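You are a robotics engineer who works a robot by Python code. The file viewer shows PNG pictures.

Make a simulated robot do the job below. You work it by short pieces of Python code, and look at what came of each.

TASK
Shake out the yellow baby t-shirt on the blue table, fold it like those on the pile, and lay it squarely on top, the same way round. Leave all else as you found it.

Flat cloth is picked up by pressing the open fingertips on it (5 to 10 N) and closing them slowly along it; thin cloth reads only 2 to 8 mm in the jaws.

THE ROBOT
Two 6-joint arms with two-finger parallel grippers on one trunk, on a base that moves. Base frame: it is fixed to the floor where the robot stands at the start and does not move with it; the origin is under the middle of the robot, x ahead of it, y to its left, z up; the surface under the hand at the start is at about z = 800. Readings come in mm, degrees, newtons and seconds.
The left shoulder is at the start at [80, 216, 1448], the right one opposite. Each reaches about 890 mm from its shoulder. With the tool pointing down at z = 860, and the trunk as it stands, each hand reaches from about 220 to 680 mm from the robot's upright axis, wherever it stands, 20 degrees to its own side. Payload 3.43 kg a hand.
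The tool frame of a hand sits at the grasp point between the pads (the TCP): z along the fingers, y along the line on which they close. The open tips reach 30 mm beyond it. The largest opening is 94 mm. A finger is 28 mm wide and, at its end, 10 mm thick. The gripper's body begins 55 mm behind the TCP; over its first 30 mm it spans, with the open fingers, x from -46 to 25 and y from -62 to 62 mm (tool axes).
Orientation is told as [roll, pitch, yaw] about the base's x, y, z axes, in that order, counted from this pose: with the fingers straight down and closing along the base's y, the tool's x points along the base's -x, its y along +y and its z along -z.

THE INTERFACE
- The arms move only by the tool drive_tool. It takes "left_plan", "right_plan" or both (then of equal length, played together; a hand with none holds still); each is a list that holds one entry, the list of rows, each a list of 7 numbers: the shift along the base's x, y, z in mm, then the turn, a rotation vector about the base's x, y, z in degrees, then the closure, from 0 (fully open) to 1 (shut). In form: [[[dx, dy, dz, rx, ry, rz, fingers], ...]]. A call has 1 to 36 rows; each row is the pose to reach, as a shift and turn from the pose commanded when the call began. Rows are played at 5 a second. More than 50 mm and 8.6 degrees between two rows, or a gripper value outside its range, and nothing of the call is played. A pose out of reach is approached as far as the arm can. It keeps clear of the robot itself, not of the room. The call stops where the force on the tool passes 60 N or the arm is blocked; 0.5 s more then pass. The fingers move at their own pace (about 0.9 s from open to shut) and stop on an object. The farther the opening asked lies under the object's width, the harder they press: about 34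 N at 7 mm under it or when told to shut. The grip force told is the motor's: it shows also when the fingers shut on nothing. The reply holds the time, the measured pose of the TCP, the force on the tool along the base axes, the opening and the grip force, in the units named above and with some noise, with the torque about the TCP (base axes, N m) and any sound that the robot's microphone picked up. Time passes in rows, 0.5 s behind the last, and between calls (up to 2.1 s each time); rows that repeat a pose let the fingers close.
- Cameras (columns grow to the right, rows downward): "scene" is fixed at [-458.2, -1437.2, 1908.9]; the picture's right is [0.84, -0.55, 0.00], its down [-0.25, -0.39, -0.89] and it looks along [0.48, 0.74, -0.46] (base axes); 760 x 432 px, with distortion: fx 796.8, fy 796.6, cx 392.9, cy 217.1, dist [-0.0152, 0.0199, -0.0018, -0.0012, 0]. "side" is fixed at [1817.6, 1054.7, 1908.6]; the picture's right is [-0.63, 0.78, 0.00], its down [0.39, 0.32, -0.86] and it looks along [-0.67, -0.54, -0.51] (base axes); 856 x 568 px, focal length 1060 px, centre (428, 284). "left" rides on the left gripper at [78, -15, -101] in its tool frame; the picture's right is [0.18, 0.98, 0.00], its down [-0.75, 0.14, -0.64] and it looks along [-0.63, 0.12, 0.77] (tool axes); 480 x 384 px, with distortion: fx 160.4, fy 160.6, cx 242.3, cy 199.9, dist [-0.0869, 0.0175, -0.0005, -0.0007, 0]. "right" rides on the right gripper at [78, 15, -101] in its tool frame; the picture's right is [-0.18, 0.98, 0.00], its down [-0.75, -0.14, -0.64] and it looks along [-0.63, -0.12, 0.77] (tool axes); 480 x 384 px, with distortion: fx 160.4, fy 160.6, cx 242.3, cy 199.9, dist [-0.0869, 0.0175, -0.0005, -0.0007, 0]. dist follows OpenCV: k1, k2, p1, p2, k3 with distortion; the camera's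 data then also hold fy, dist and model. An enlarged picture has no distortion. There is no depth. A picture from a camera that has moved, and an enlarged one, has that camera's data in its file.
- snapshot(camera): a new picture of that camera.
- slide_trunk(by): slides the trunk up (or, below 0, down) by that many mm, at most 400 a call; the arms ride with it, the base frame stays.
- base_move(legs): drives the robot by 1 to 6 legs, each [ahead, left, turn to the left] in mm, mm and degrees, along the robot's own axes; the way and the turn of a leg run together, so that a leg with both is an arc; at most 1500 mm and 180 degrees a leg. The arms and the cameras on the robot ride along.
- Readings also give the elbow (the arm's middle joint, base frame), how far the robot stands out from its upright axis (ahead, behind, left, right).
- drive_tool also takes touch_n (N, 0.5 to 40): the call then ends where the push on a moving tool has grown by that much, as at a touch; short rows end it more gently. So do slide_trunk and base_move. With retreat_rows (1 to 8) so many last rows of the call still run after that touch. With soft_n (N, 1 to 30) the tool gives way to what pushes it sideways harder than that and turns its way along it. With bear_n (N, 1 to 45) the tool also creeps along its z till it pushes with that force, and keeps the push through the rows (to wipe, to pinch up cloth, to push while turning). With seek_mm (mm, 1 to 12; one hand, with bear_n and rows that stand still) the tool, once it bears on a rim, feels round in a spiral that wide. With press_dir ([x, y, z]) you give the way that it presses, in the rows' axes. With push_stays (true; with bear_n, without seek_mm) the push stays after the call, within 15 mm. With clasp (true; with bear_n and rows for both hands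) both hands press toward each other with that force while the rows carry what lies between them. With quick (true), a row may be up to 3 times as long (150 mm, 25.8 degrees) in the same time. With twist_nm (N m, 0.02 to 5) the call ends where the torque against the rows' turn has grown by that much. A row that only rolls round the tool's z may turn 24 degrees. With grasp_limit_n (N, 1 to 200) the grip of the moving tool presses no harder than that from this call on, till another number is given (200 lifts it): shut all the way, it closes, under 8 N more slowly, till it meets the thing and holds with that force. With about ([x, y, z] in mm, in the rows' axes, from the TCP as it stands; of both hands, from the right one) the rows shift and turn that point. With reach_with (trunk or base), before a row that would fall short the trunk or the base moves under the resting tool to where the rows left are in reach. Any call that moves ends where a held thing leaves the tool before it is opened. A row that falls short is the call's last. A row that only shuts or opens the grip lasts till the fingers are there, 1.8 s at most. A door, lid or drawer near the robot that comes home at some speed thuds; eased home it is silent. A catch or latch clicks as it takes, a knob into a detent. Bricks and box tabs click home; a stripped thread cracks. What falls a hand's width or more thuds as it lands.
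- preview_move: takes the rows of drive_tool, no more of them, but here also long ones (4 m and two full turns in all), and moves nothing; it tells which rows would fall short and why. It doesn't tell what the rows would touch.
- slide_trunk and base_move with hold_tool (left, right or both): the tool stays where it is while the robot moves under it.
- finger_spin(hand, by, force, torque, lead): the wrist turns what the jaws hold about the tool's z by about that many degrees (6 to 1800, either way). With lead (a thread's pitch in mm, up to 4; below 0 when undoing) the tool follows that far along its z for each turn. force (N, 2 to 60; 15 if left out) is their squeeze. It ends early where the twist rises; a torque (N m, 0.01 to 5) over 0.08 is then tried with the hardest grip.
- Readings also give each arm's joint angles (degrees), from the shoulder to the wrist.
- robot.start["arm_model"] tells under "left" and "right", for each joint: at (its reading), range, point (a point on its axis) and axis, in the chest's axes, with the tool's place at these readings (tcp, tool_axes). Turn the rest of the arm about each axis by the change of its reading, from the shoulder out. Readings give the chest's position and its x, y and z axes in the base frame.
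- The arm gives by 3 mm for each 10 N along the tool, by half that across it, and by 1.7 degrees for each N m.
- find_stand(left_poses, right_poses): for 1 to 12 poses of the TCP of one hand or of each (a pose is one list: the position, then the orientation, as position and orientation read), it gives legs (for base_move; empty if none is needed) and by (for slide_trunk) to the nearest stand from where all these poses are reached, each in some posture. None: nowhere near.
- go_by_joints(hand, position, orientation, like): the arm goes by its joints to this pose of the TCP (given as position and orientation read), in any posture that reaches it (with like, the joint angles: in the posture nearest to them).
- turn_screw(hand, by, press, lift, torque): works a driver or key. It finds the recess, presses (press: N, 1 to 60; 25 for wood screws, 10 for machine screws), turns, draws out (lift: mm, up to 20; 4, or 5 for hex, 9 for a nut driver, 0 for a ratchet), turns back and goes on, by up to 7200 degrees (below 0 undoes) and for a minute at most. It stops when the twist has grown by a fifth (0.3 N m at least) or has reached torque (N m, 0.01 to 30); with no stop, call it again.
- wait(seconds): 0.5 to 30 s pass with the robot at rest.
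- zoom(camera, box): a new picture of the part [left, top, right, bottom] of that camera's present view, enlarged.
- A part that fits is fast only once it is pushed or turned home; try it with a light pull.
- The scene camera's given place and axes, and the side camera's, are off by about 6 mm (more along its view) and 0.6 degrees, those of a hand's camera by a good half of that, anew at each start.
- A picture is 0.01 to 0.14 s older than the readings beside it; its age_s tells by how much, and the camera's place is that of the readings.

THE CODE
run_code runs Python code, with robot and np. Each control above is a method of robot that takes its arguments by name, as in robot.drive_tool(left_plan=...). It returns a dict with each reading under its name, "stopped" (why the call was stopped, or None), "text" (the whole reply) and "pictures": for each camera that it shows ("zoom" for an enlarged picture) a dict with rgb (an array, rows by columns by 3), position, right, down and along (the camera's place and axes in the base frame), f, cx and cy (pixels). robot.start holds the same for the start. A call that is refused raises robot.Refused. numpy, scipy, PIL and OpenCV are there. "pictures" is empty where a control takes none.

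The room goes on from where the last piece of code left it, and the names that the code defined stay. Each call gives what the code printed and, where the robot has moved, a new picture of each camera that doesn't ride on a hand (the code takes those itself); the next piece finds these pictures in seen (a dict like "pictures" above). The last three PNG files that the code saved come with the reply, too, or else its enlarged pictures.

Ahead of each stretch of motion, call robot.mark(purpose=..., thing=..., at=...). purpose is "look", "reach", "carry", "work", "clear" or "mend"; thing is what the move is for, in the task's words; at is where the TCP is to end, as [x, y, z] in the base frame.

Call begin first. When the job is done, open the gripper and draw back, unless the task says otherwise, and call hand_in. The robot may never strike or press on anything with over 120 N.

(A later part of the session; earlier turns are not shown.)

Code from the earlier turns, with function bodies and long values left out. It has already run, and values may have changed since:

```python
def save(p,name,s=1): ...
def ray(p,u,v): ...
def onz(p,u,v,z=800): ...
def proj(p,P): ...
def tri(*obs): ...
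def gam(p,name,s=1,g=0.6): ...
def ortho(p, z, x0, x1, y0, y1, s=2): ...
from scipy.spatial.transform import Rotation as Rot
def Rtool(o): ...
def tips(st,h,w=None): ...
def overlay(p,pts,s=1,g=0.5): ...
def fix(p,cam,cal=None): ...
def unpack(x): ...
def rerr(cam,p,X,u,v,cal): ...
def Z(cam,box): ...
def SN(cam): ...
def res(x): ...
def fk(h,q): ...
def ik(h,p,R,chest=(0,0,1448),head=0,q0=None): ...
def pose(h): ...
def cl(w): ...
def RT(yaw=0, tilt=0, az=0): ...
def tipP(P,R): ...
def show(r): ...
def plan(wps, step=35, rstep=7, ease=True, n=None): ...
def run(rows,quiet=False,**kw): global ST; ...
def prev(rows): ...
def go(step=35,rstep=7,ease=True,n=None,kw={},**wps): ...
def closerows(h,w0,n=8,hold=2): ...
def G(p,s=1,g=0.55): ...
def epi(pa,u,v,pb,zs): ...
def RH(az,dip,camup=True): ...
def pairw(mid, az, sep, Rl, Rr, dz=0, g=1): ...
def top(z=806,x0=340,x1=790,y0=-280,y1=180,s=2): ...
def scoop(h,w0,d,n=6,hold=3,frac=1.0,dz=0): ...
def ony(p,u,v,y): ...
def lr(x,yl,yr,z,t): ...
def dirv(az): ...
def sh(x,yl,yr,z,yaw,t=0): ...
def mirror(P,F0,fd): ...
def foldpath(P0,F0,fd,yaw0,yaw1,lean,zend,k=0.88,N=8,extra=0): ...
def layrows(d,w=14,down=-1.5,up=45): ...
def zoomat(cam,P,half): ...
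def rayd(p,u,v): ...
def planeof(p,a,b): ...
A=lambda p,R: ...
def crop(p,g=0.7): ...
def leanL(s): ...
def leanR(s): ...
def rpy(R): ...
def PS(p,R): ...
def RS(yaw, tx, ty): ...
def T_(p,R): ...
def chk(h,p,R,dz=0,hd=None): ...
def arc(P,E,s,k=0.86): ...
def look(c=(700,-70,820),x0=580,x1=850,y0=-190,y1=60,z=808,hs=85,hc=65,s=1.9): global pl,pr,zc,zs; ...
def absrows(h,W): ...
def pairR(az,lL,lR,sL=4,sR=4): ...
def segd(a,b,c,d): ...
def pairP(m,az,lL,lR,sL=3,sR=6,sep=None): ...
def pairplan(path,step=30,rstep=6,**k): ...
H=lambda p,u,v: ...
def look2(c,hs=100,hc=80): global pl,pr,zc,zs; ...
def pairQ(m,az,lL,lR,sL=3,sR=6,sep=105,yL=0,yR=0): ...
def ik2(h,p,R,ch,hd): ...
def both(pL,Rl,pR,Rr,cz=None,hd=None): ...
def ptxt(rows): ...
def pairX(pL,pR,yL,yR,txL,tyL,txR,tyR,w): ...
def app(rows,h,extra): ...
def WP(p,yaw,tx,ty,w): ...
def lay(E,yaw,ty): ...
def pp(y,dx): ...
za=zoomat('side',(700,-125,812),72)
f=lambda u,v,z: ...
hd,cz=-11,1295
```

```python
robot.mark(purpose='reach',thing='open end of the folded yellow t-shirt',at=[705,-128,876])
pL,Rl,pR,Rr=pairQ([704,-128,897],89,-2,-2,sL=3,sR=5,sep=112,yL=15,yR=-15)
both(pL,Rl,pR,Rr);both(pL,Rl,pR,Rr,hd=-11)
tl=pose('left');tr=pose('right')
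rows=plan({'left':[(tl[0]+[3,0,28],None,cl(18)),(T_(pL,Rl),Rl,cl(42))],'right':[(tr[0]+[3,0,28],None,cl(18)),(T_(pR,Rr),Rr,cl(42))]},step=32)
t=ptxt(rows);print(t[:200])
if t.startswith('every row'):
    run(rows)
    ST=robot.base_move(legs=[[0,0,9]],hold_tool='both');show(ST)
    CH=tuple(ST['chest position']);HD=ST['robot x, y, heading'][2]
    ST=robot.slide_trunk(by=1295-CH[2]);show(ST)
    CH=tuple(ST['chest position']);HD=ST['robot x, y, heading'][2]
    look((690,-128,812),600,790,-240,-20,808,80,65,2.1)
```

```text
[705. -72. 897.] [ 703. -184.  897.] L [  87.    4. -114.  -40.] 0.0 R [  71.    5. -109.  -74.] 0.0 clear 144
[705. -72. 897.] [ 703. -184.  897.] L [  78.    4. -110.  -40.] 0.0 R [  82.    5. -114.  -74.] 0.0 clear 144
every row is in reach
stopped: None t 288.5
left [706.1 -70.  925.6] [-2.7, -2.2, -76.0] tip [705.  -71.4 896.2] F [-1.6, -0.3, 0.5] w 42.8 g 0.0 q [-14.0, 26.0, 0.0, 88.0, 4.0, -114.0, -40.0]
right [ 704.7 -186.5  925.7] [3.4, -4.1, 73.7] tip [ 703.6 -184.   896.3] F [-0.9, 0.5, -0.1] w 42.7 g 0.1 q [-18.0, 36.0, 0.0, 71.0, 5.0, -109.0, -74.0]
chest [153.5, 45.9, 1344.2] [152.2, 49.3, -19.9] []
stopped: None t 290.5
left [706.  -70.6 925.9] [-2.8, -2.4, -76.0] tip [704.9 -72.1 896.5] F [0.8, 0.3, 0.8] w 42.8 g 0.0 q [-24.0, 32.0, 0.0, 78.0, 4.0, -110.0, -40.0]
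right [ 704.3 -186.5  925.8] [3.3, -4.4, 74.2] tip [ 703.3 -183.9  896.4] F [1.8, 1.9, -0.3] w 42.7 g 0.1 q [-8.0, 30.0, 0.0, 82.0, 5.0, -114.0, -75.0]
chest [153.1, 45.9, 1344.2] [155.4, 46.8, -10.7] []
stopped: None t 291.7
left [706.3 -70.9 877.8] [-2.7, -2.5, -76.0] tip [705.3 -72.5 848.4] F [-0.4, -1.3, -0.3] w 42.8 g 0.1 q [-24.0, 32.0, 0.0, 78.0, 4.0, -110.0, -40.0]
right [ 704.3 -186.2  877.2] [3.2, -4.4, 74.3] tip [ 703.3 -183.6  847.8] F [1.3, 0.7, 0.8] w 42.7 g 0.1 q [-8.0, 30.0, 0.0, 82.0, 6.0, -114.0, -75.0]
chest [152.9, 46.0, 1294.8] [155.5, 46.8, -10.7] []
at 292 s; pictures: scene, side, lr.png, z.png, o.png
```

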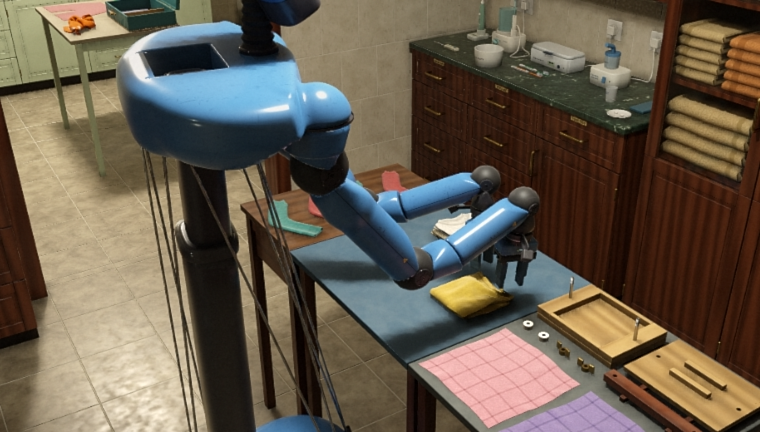

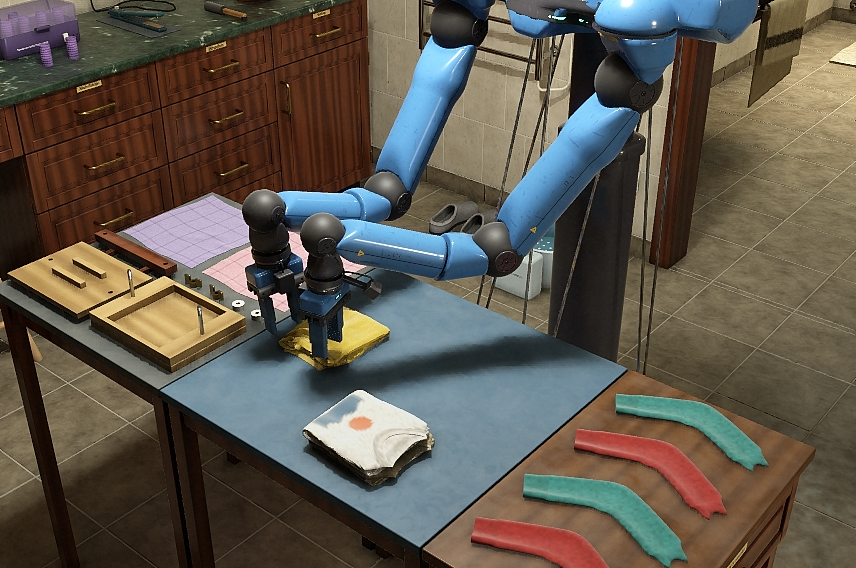

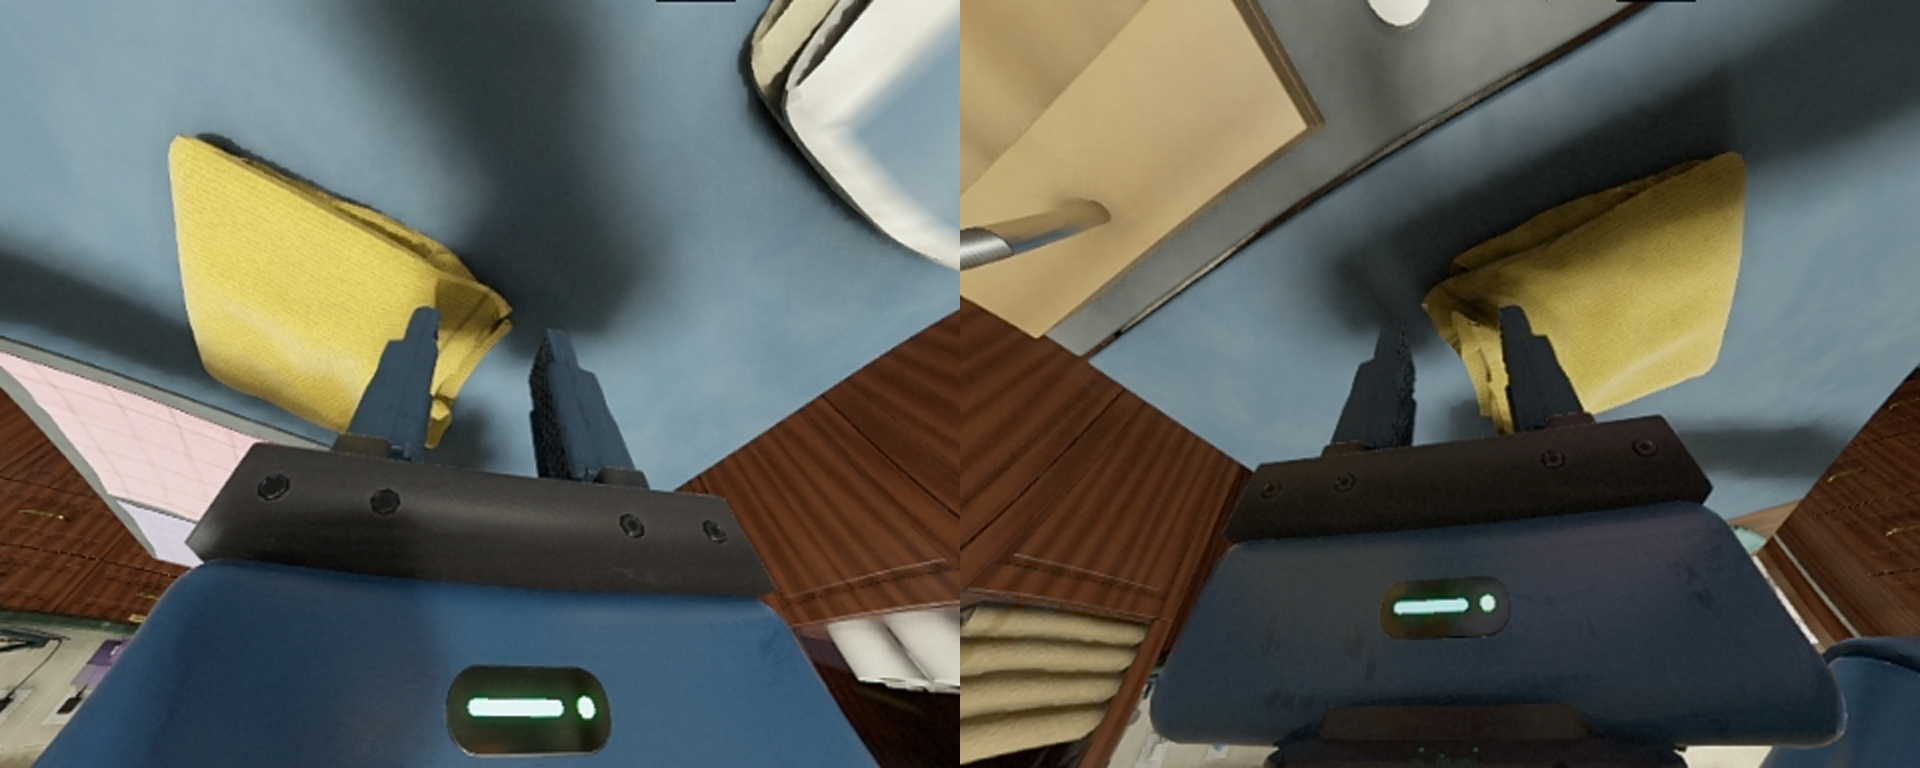

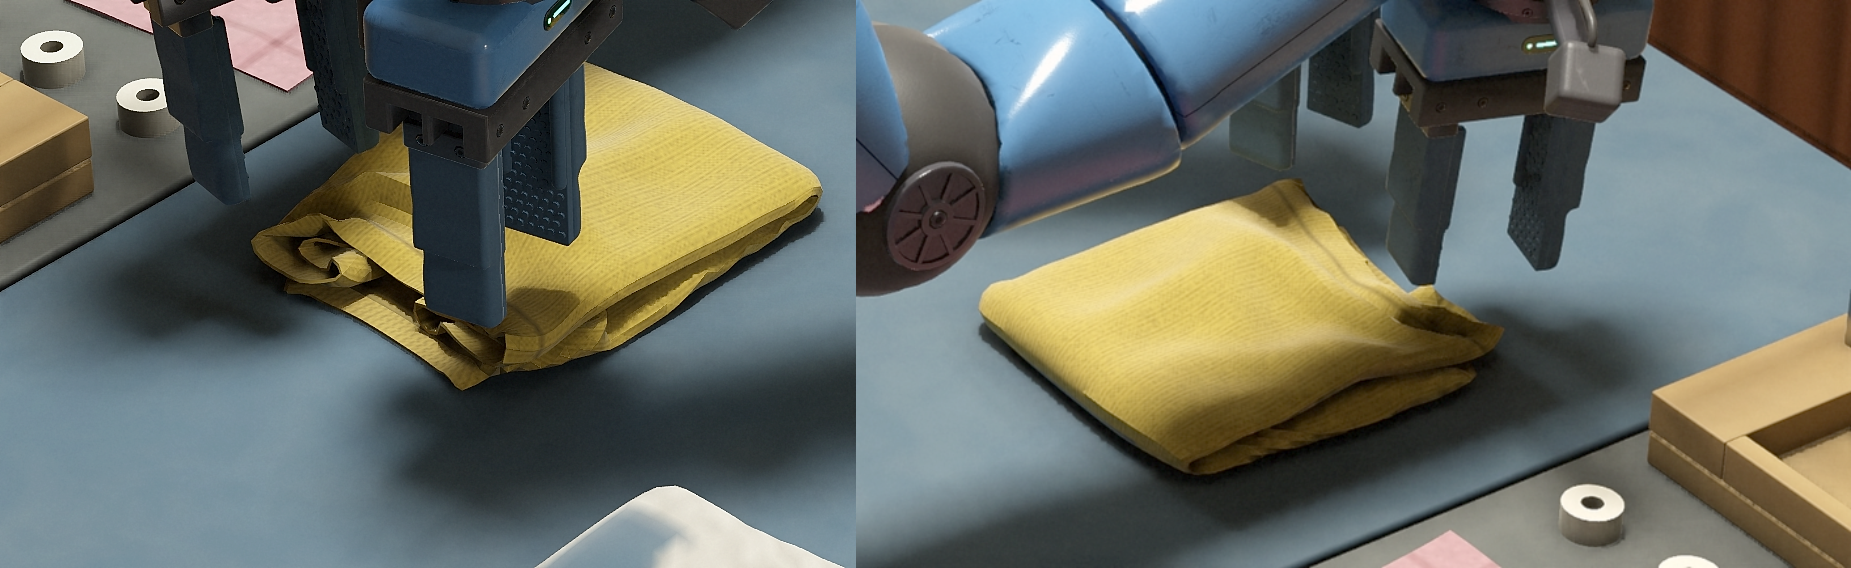

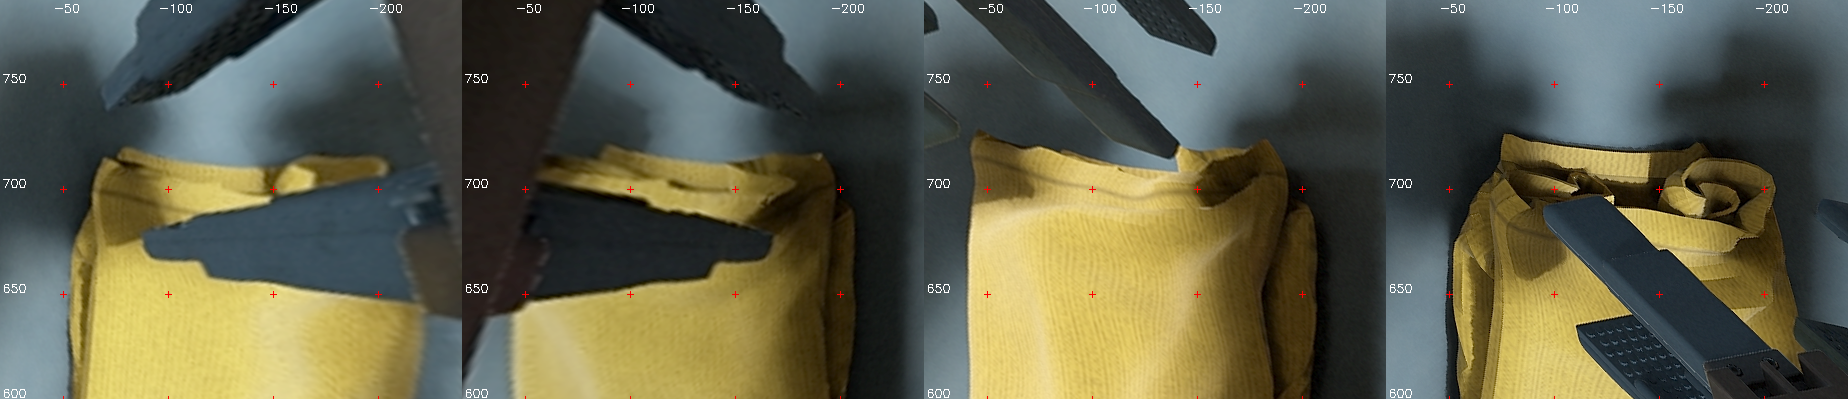

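```python
def gR(l,y=10,sL=4,sR=5):
    _,Rl,_,Rr=pairQ([0,0,0],89,-l,-l,sL=sL,sR=sR,yL=y,yR=-y);return {'left':Rl,'right':Rr}
def cdir(R):
    c=R[:,1];return c if c[0]>0 else -c
def lowO(I,R,w,t=7):
    O=I+(w+t)*cdir(R);return min((O+s*12*R[:,0])[2] for s in(-1,1))
II={'left':np.array([682,-74,811.]),'right':np.array([680,-182,811.5])}
def gpose(h,I,w,zt=799.8,lmax=28):
    ls=np.arange(5,lmax+.01,.1);l=ls[-1]
    for l in ls:
        if lowO(I,gR(l)[h],w)<=zt: break
    R=gR(l)[h];return I+cdir(R)*w/2,R,l
for w in (47,36,28,20,14,8):
    a=gpose('left',II['left'],w);b=gpose('right',II['right'],w);print(w,round(a[2],1),round(b[2],1),a[0].round(1),b[0].round(1));both(a[0],a[1],b[0],b[1])
W={}
for h in II:
    p,R,l=gpose(h,II[h],47);W[h]=[(T_(p+[3,0,22],R),R,cl(47)),(T_(p+[0,0,8],R),R,cl(47)),(T_(p+[0,0,1],R),R,cl(47))]
rows=plan(W,step=9,rstep=4)
for h in rows: rows[h]=np.vstack([rows[h],rows[h][-1],rows[h][-1]])
t=ptxt(rows);print(len(rows['left']),t[:300])
if t.startswith('every row'):
    robot.mark(purpose='reach',thing='open end of the folded yellow t-shirt',at=[710,-128,836])
    run(rows);look2((700,-128,812),70,60)
```

```text
47 11.0 11.2 [704.7 -70.3 806.3] [ 702.6 -186.5  806.7]
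[705. -70. 806.] [ 703. -186.  807.] L [  62.    9. -106.  -47.] 0.0 R [  65.    5. -111.  -80.] 0.0 clear 152
36 14.3 14.5 [699.2 -71.2 806.4] [ 697.  -185.4  806.8]
[699. -71. 806.] [ 697. -185.  807.] L [  59.   11. -107.  -47.] 0.0 R [  62.    5. -113.  -80.] 0.0 clear 151
28 18.1 18.4 [695.1 -71.8 806.6] [ 693.  -184.6  806.9]
[695. -72. 807.] [ 693. -185.  807.] L [  55.   13. -108.  -47.] 0.0 R [  56.    5. -114.  -79.] 0.0 clear 149
20 24.0 25.2 [691.  -72.4 806.9] [ 688.8 -183.9  807.2]
[691. -72. 807.] [ 689. -184.  807.] L [  45.   16. -108.  -47.] 0.0 R [  44.    5. -114.  -79.] 0.0 clear 148
14 28.0 28.0 [688.1 -72.9 807.7] [ 686.  -183.3  808.2]
[688. -73. 808.] [ 686. -183.  808.] L [  37.   17. -107.  -48.] 0.0 R [  38.    5. -114.  -79.] 0.0 clear 147
8 28.0 28.0 [685.5 -73.4 809.1] [ 683.4 -182.8  809.6]
[685. -73. 809.] [ 683. -183.  810.] L [  38.   18. -108.  -48.] 0.0 R [  41.    5. -115.  -79.] 0.0 clear 146
8 every row is in reach
stopped: None t 293.3
left [710.2 -68.3 836.3] [-11.5, -1.8, -80.5] tip [704.5 -70.2 807.4] F [-1.2, -0.7, 3.8] w 46.8 g 0.0 q [-21.0, 36.0, 0.0, 63.0, 9.0, -106.0, -47.0]
right [ 707.6 -189.3  836.9] [12.0, -2.7, 78.3] tip [ 701.9 -186.7  808.1] F [1.4, -0.7, 1.2] w 46.6 g 0.1 q [-8.0, 35.0, 0.0, 65.0, 5.0, -111.0, -80.0]
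chest [152.5, 46.0, 1294.9] [155.4, 46.8, -10.7] []
at 293 s; pictures: scene, side, zs.png, zc.png, lr.png
```

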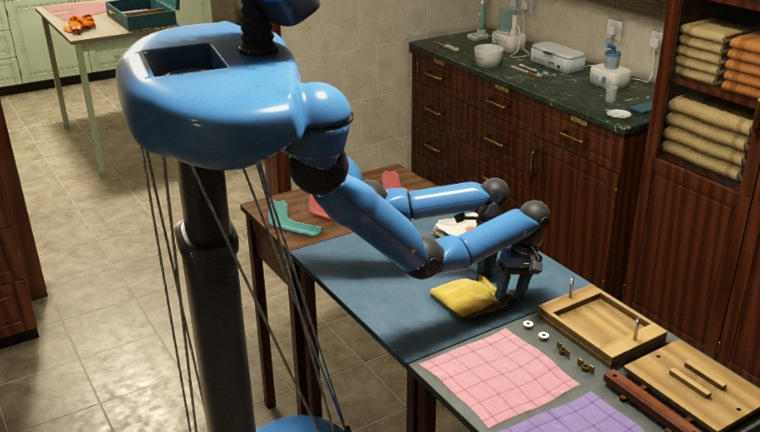

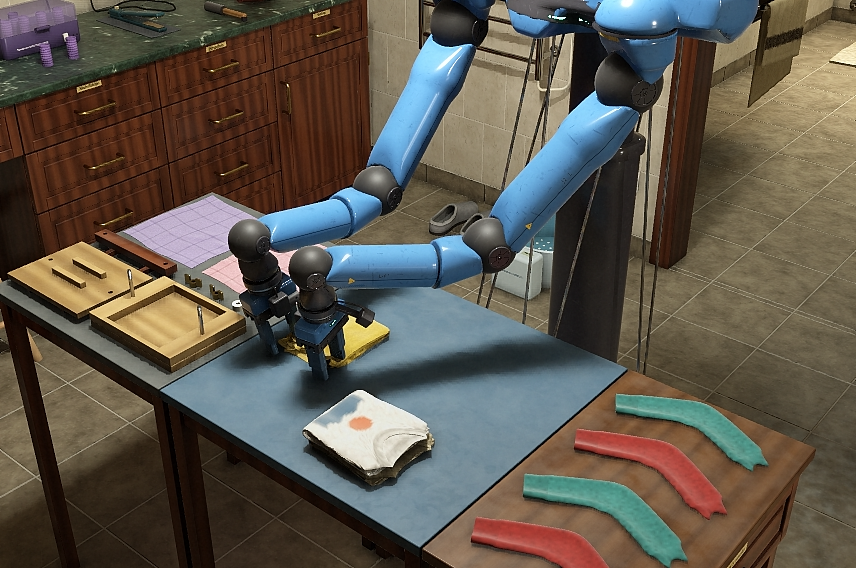

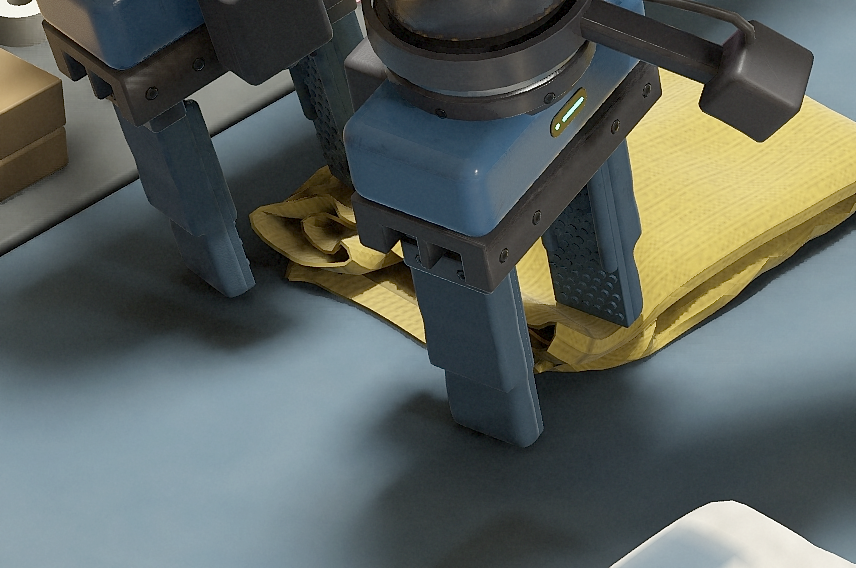

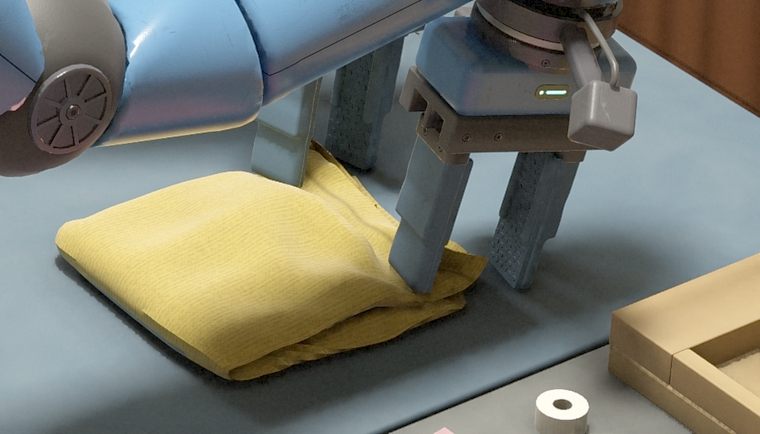

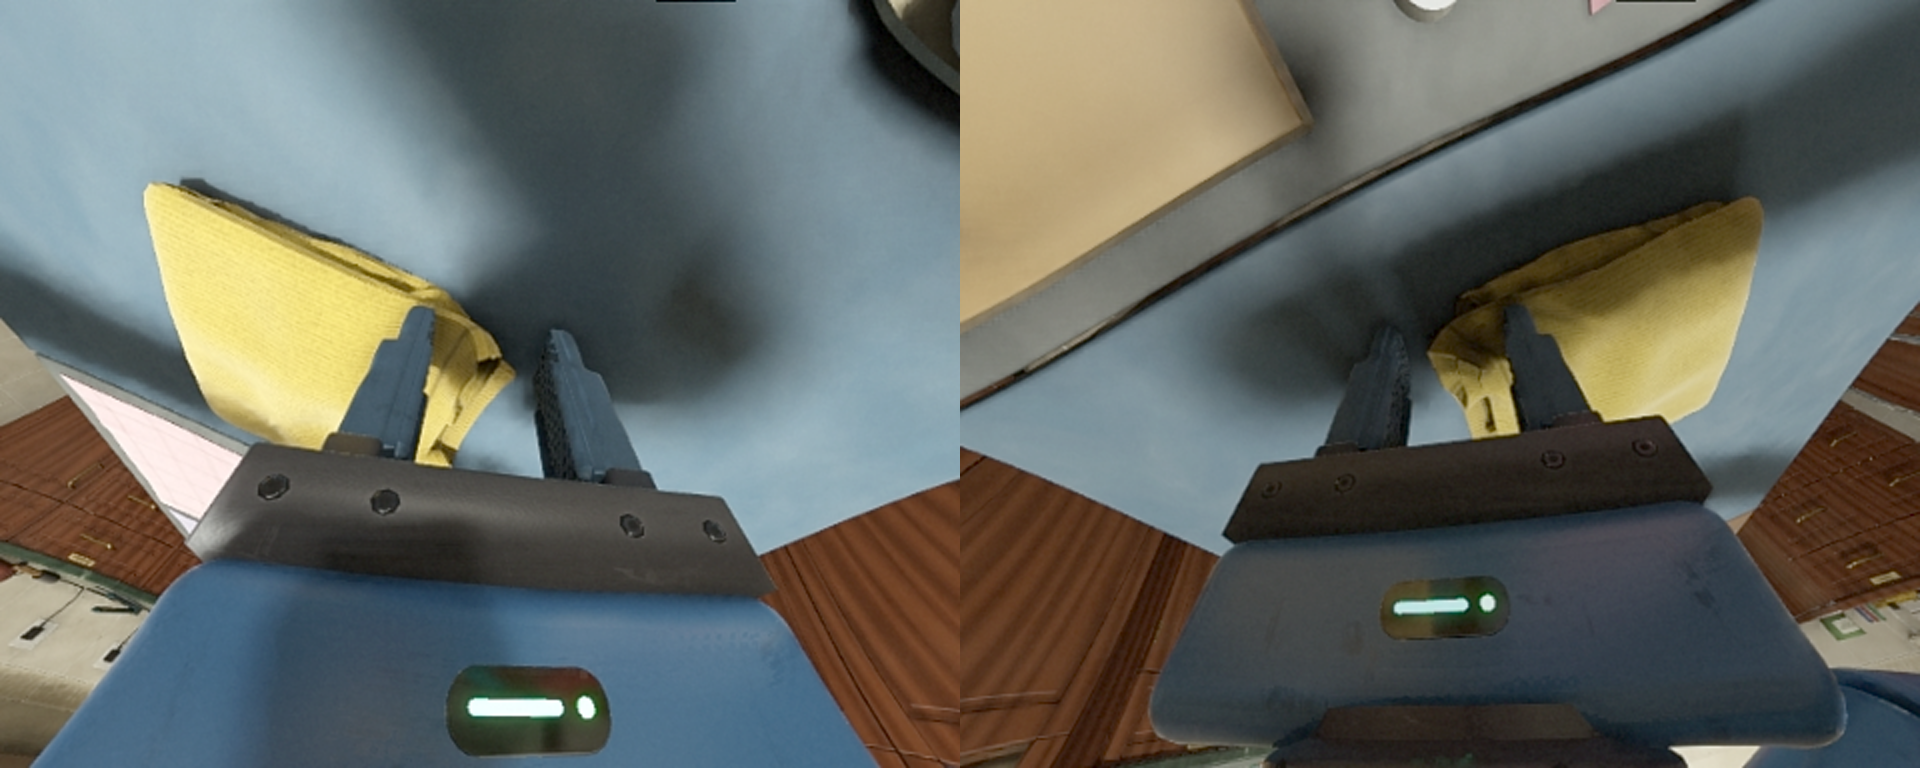

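```python
II={'left':np.array([682,-74,810.3]),'right':np.array([680,-182,810.3])}
def scooprows(ws,lead=1,zt=798.8,gl=None):
    rows={}
    for h in II:
        Wp=[]
        for i,w in enumerate(ws):
            p,R,l=gpose(h,II[h],max(w,7),zt=zt);wg=ws[min(i+lead,len(ws)-1)]
            Wp.append((p,R,cl(wg)))
        rows[h]=absrows(h,Wp)
    return rows
ws=[47,47,47,43.5,40,36.5,33,29.5,26,26,26]
rows=scooprows(ws)
t=ptxt(rows);print(t[:300])
if t.startswith('every row'):
    robot.mark(purpose='work',thing='scoop up the open end of the yellow t-shirt',at=[703,-128,834])
    run(rows);look2((700,-128,812),70,60)
```

```text
every row is in reach
stopped: None t 296.0
left [707.  -69.7 835.8] [-19.8, -0.4, -80.1] tip [697.2 -71.6 808. ] F [5.9, -0.7, 7.2] w 25.0 g 1.7 q [-20.0, 41.0, 0.0, 52.0, 14.0, -108.0, -47.0]
right [ 705.1 -187.8  836.2] [19.1, -1.4, 78.0] tip [ 695.8 -185.1  808.3] F [7.2, -0.5, 6.1] w 25.6 g 2.0 q [-8.0, 40.0, 0.0, 55.0, 5.0, -114.0, -80.0]
chest [153.3, 46.6, 1294.9] [155.5, 46.8, -10.7] []
at 296 s; pictures: scene, side, zs.png, zc.png, lr.png
```

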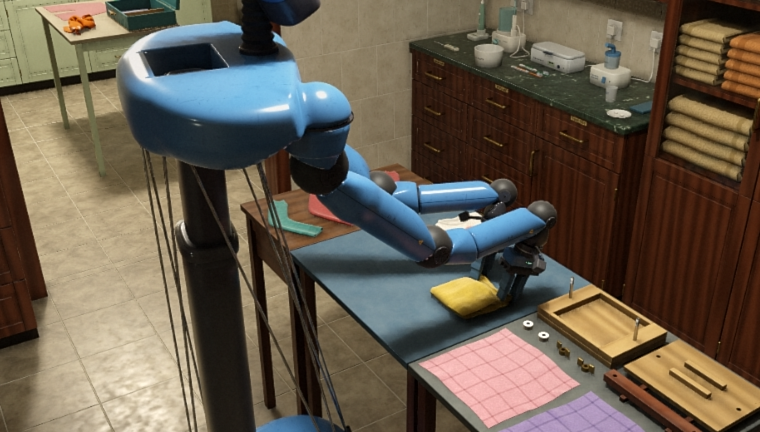

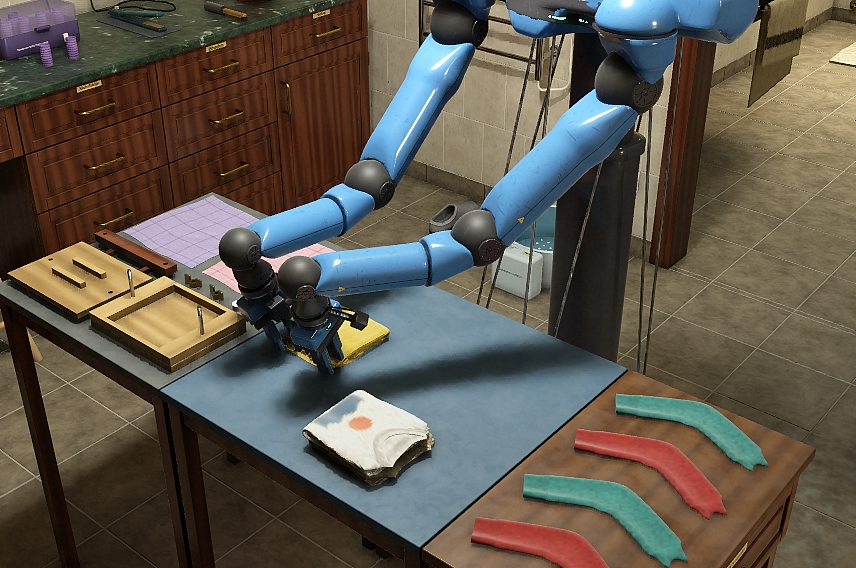

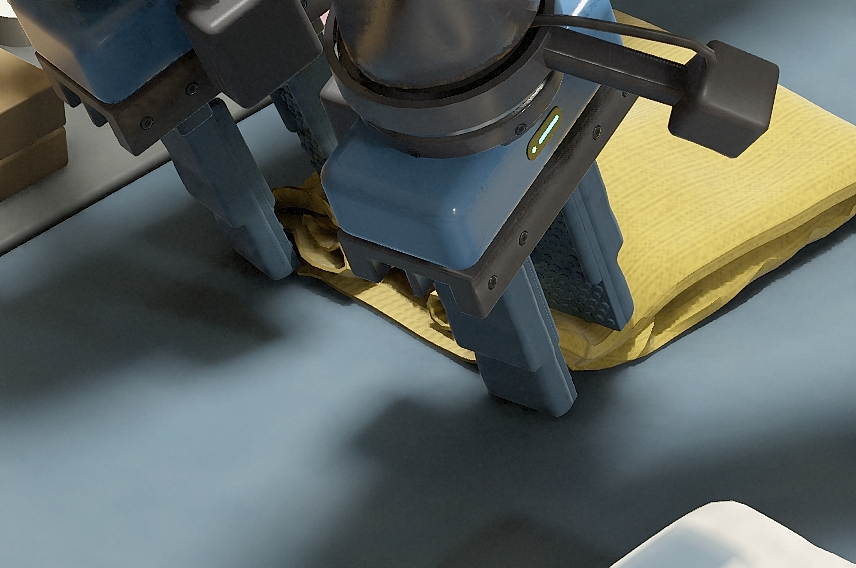

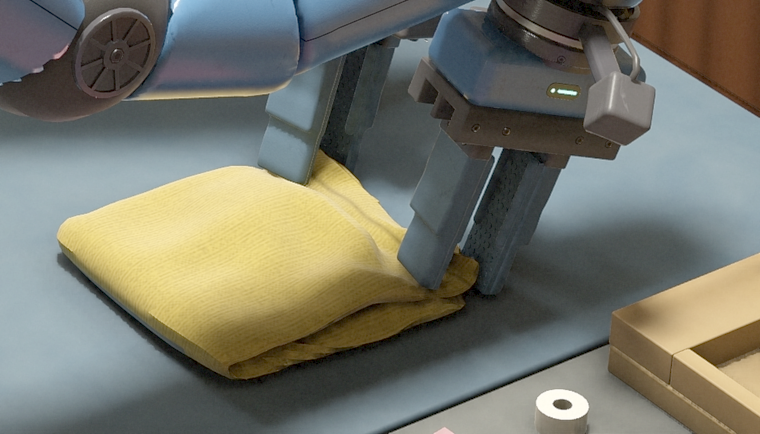

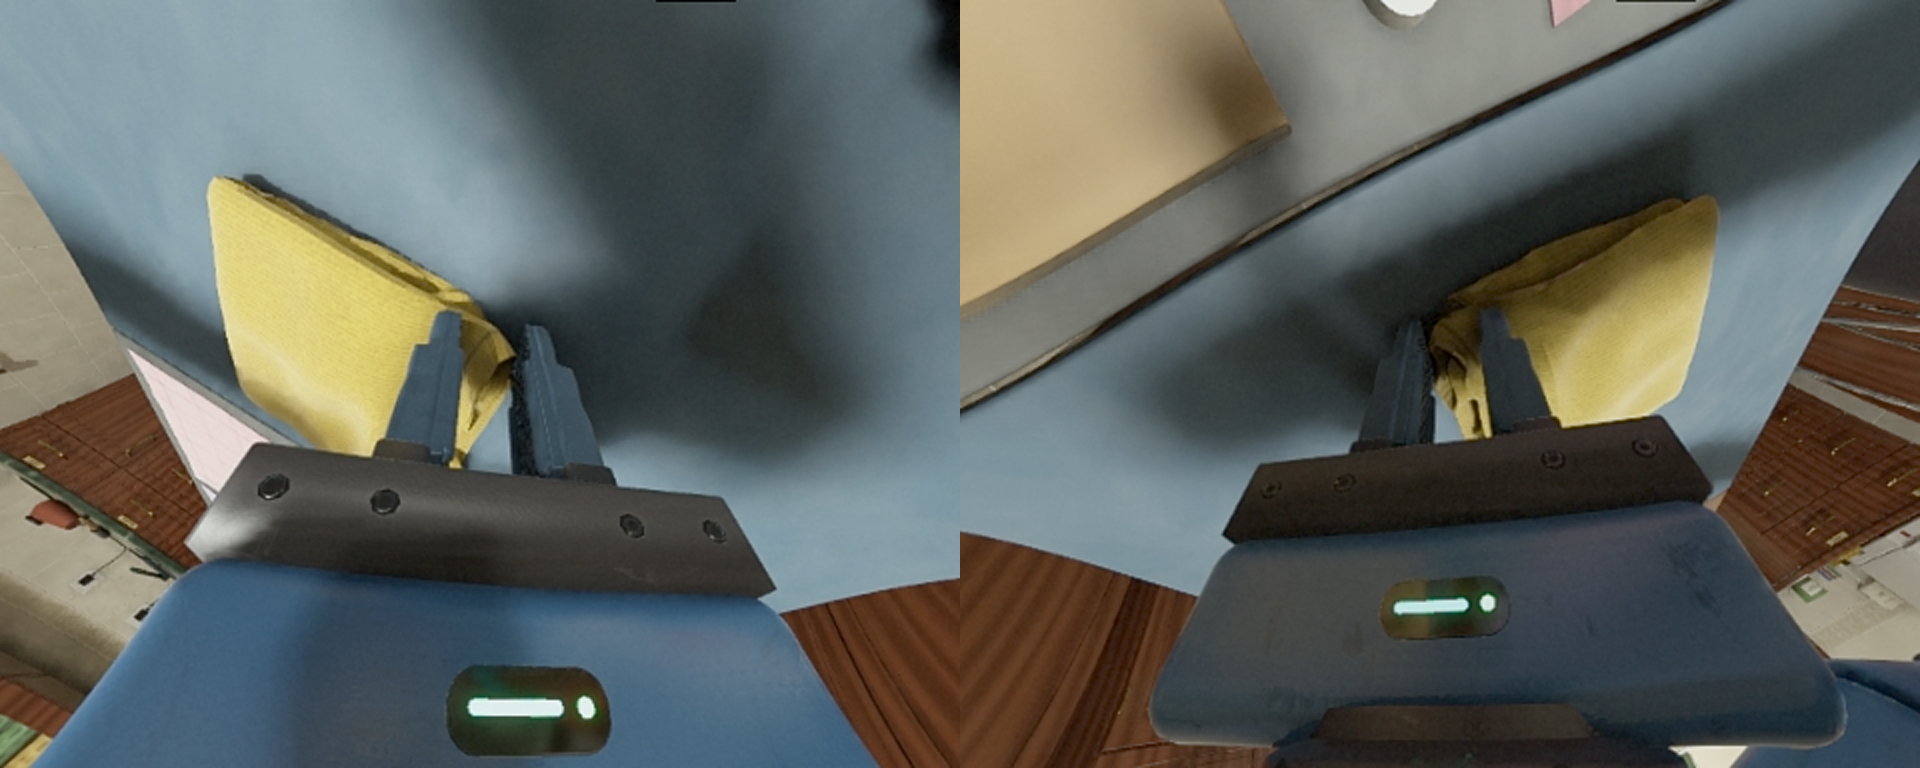

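```python
CMD={h:gpose(h,II[h],26,zt=798.8)[:2] for h in II}
def lowO(I,R,w,t=10):
    O=I+(w+t)*cdir(R);return min((O+s*13*R[:,0])[2] for s in(-1,1))
def relrows(h,W,upd=True):
    p0,R0=CMD[h];P0=T_(p0,R0)
    return np.array([[*(T_(p,R)-P0),*Rot.from_matrix(R@R0.T).as_rotvec(degrees=True),g] for p,R,g in W])
ws=[26,23,20,17,14,11,8,7,7,7,7];gs=[22,19,16,13,9,0,0,0,0,0,0]
rows={};last={}
for h in II:
    Wp=[]
    for w,g in zip(ws,gs):
        p,R,l=gpose(h,II[h],w,zt=798.6);Wp.append((p,R,cl(g)))
        if h=='left':print(w,round(l,1),p.round(1))
    rows[h]=relrows(h,Wp);last[h]=Wp[-1][:2]
t=ptxt(rows);print(t[:300])
if t.startswith('every row'):
    run(rows);CMD=last;look2((700,-128,812),70,60)
```

```text
26 18.4 [694.1 -72.  806.1]
23 20.3 [692.6 -72.2 806.2]
20 22.6 [691.1 -72.4 806.4]
17 25.1 [689.6 -72.7 806.7]
14 28.0 [688.1 -72.9 807. ]
11 28.0 [686.8 -73.1 807.7]
8 28.0 [685.5 -73.4 808.4]
7 28.0 [685.  -73.4 808.6]
7 28.0 [685.  -73.4 808.6]
7 28.0 [685.  -73.4 808.6]
7 28.0 [685.  -73.4 808.6]
every row is in reach
stopped: None t 298.3
left [698.4 -71.5 834.6] [-28.4, 1.1, -80.2] tip [684.5 -73.4 808.7] F [0.8, -0.9, 2.4] w 5.0 g 21.0 q [-19.0, 47.0, 0.0, 39.0, 18.0, -108.0, -48.0]
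right [ 697.4 -185.3  834.4] [28.2, 0.1, 77.5] tip [ 683.8 -182.3  808.4] F [2.5, -0.1, 0.7] w 4.0 g 25.7 q [-8.0, 46.0, 0.0, 41.0, 5.0, -114.0, -79.0]
chest [152.7, 46.1, 1294.9] [155.5, 46.8, -10.7] []
at 298 s; pictures: scene, side, zs.png, zc.png, lr.png
```

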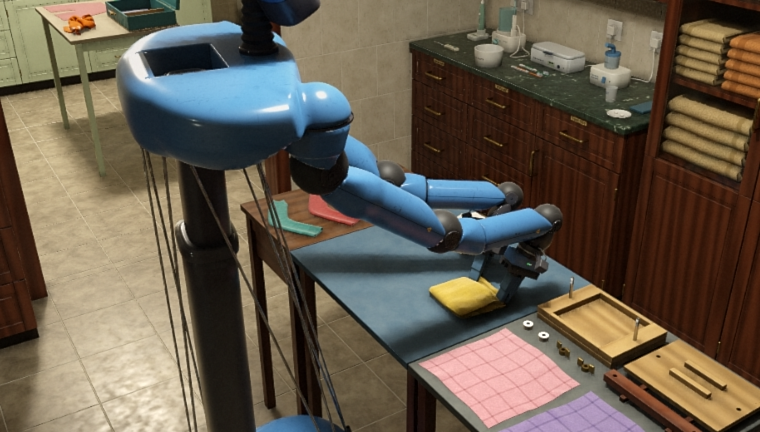

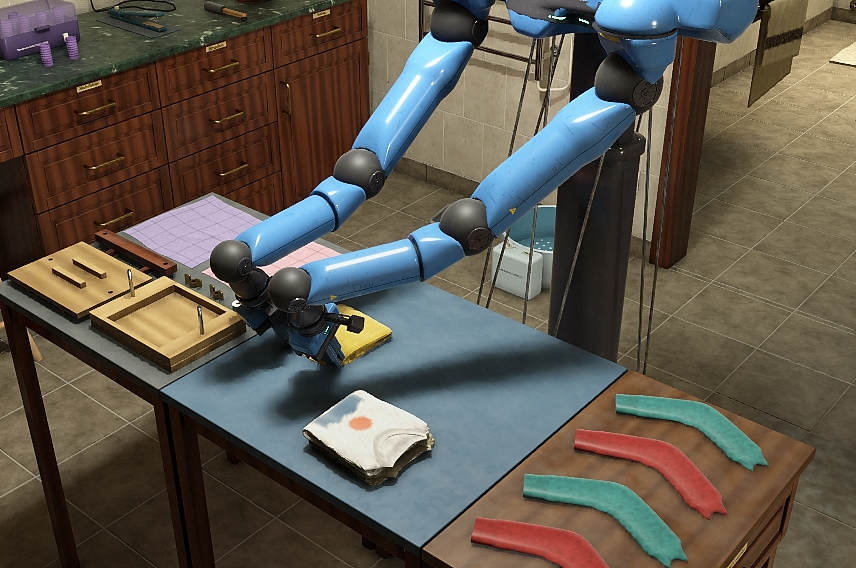

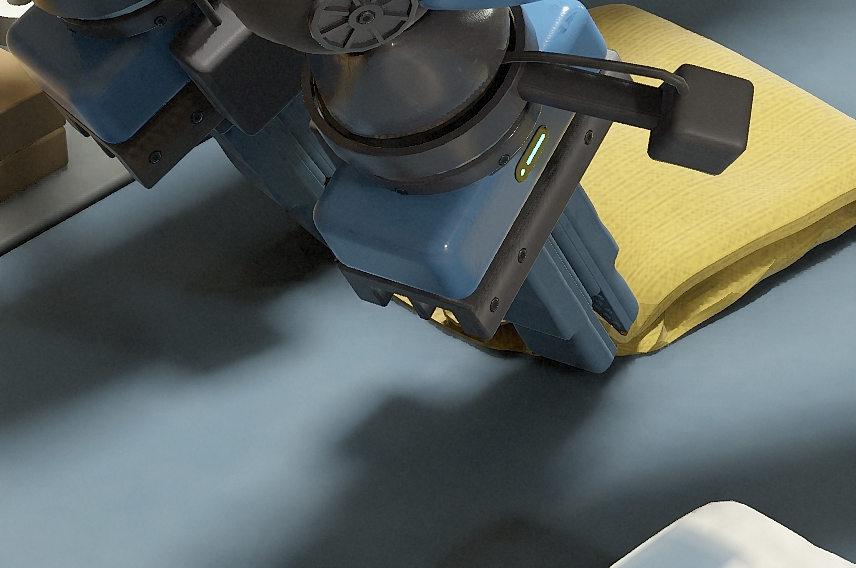

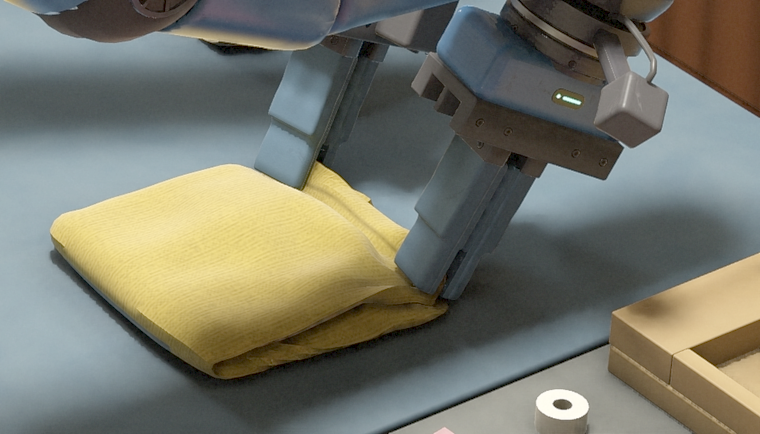

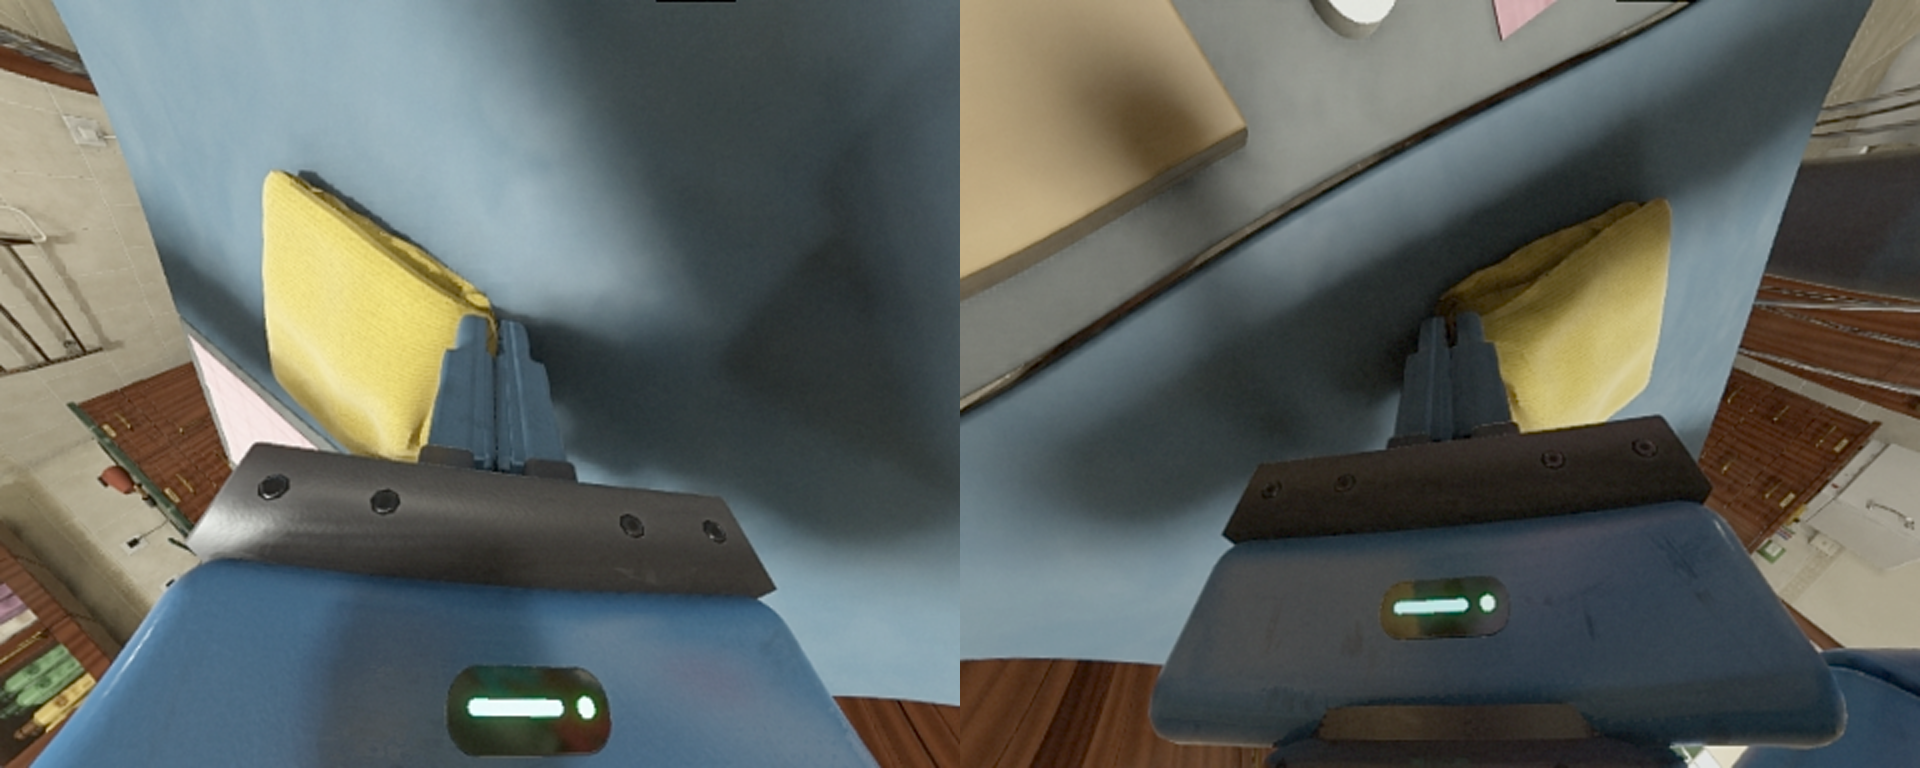

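```python
robot.mark(purpose='carry',thing='folded yellow t-shirt',at=[705,-128,868])
pL,Rl,pR,Rr=pairQ([694,-127.8,840],89,-10,-8,sL=4,sR=5,sep=109,yL=10,yR=-10);both(pL,Rl,pR,Rr)
rows=plan({'left':[(T_(pL,Rl),Rl,1)],'right':[(T_(pR,Rr),Rr,1)]},step=10,rstep=5)
t=ptxt(rows);print(t[:300])
if t.startswith('every row'):
    run(rows);look2((680,-128,822),80,65)
```

```text
[695. -73. 840.] [ 693. -182.  840.] L [  71.    9. -112.  -45.] 0.0 R [  77.    5. -115.  -79.] 5.7 clear 146
right hand would fall short: row 2, 3, 4, 5 (row 2: joint 5 at its end (1 is at the shoulder); short by 10.0 mm and 5.0 degrees; the last pose is in reach with the trunk moved by 50.0 mm; with reach_with the robot looks for a place from which the rows are in reach)
at 298 s; pictures: scene, side
```

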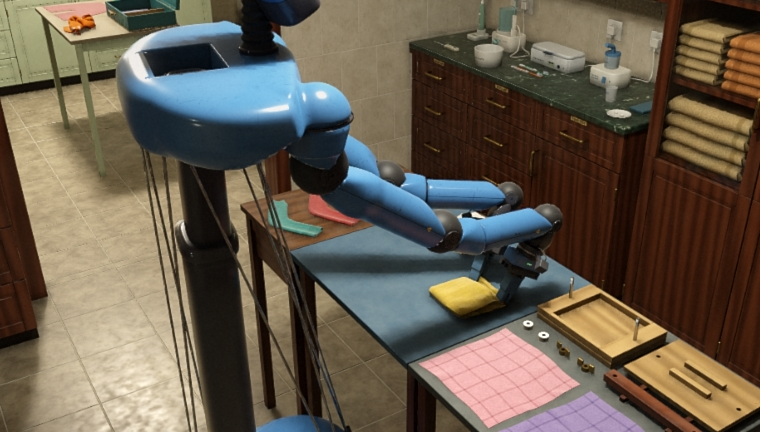

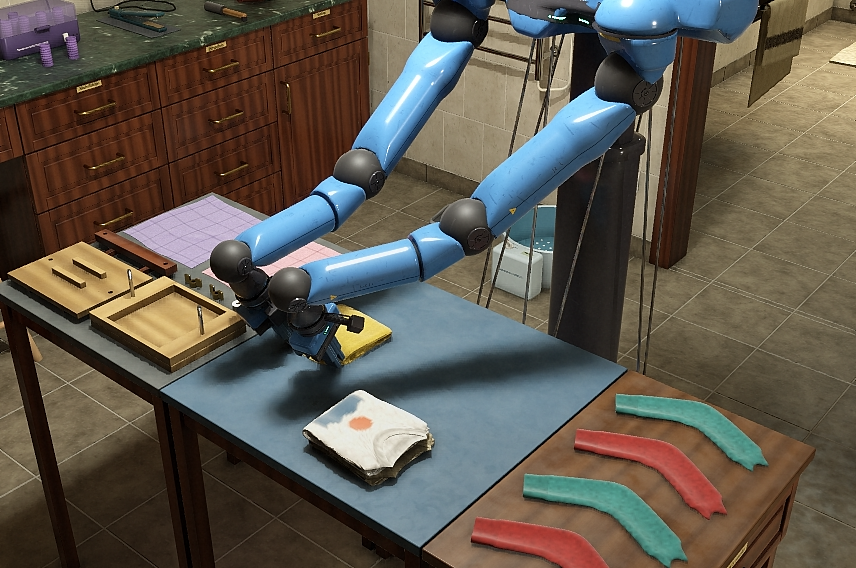

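```python
ST=robot.slide_trunk(by=35);show(ST)
CH=tuple(ST['chest position']);HD=ST['robot x, y, heading'][2]
look2((680,-128,822),80,65)
```

```text
stopped: None t 299.7
left [698.8 -71.6 868.6] [-28.2, 1.1, -80.2] tip [685.  -73.5 842.6] F [-0.5, -2.6, -0.5] w 4.3 g 33.9 q [-19.0, 47.0, 0.0, 39.0, 18.0, -108.0, -48.0]
right [ 697.  -185.5  868.4] [28.2, 0.1, 77.5] tip [ 683.4 -182.5  842.4] F [1.8, -0.2, 0.0] w 4.0 g 24.7 q [-8.0, 46.0, 0.0, 40.0, 5.0, -114.0, -79.0]
chest [152.7, 46.1, 1330.3] [155.5, 46.8, -10.7] []
at 300 s; pictures: scene, side, zs.png, zc.png, lr.png
```

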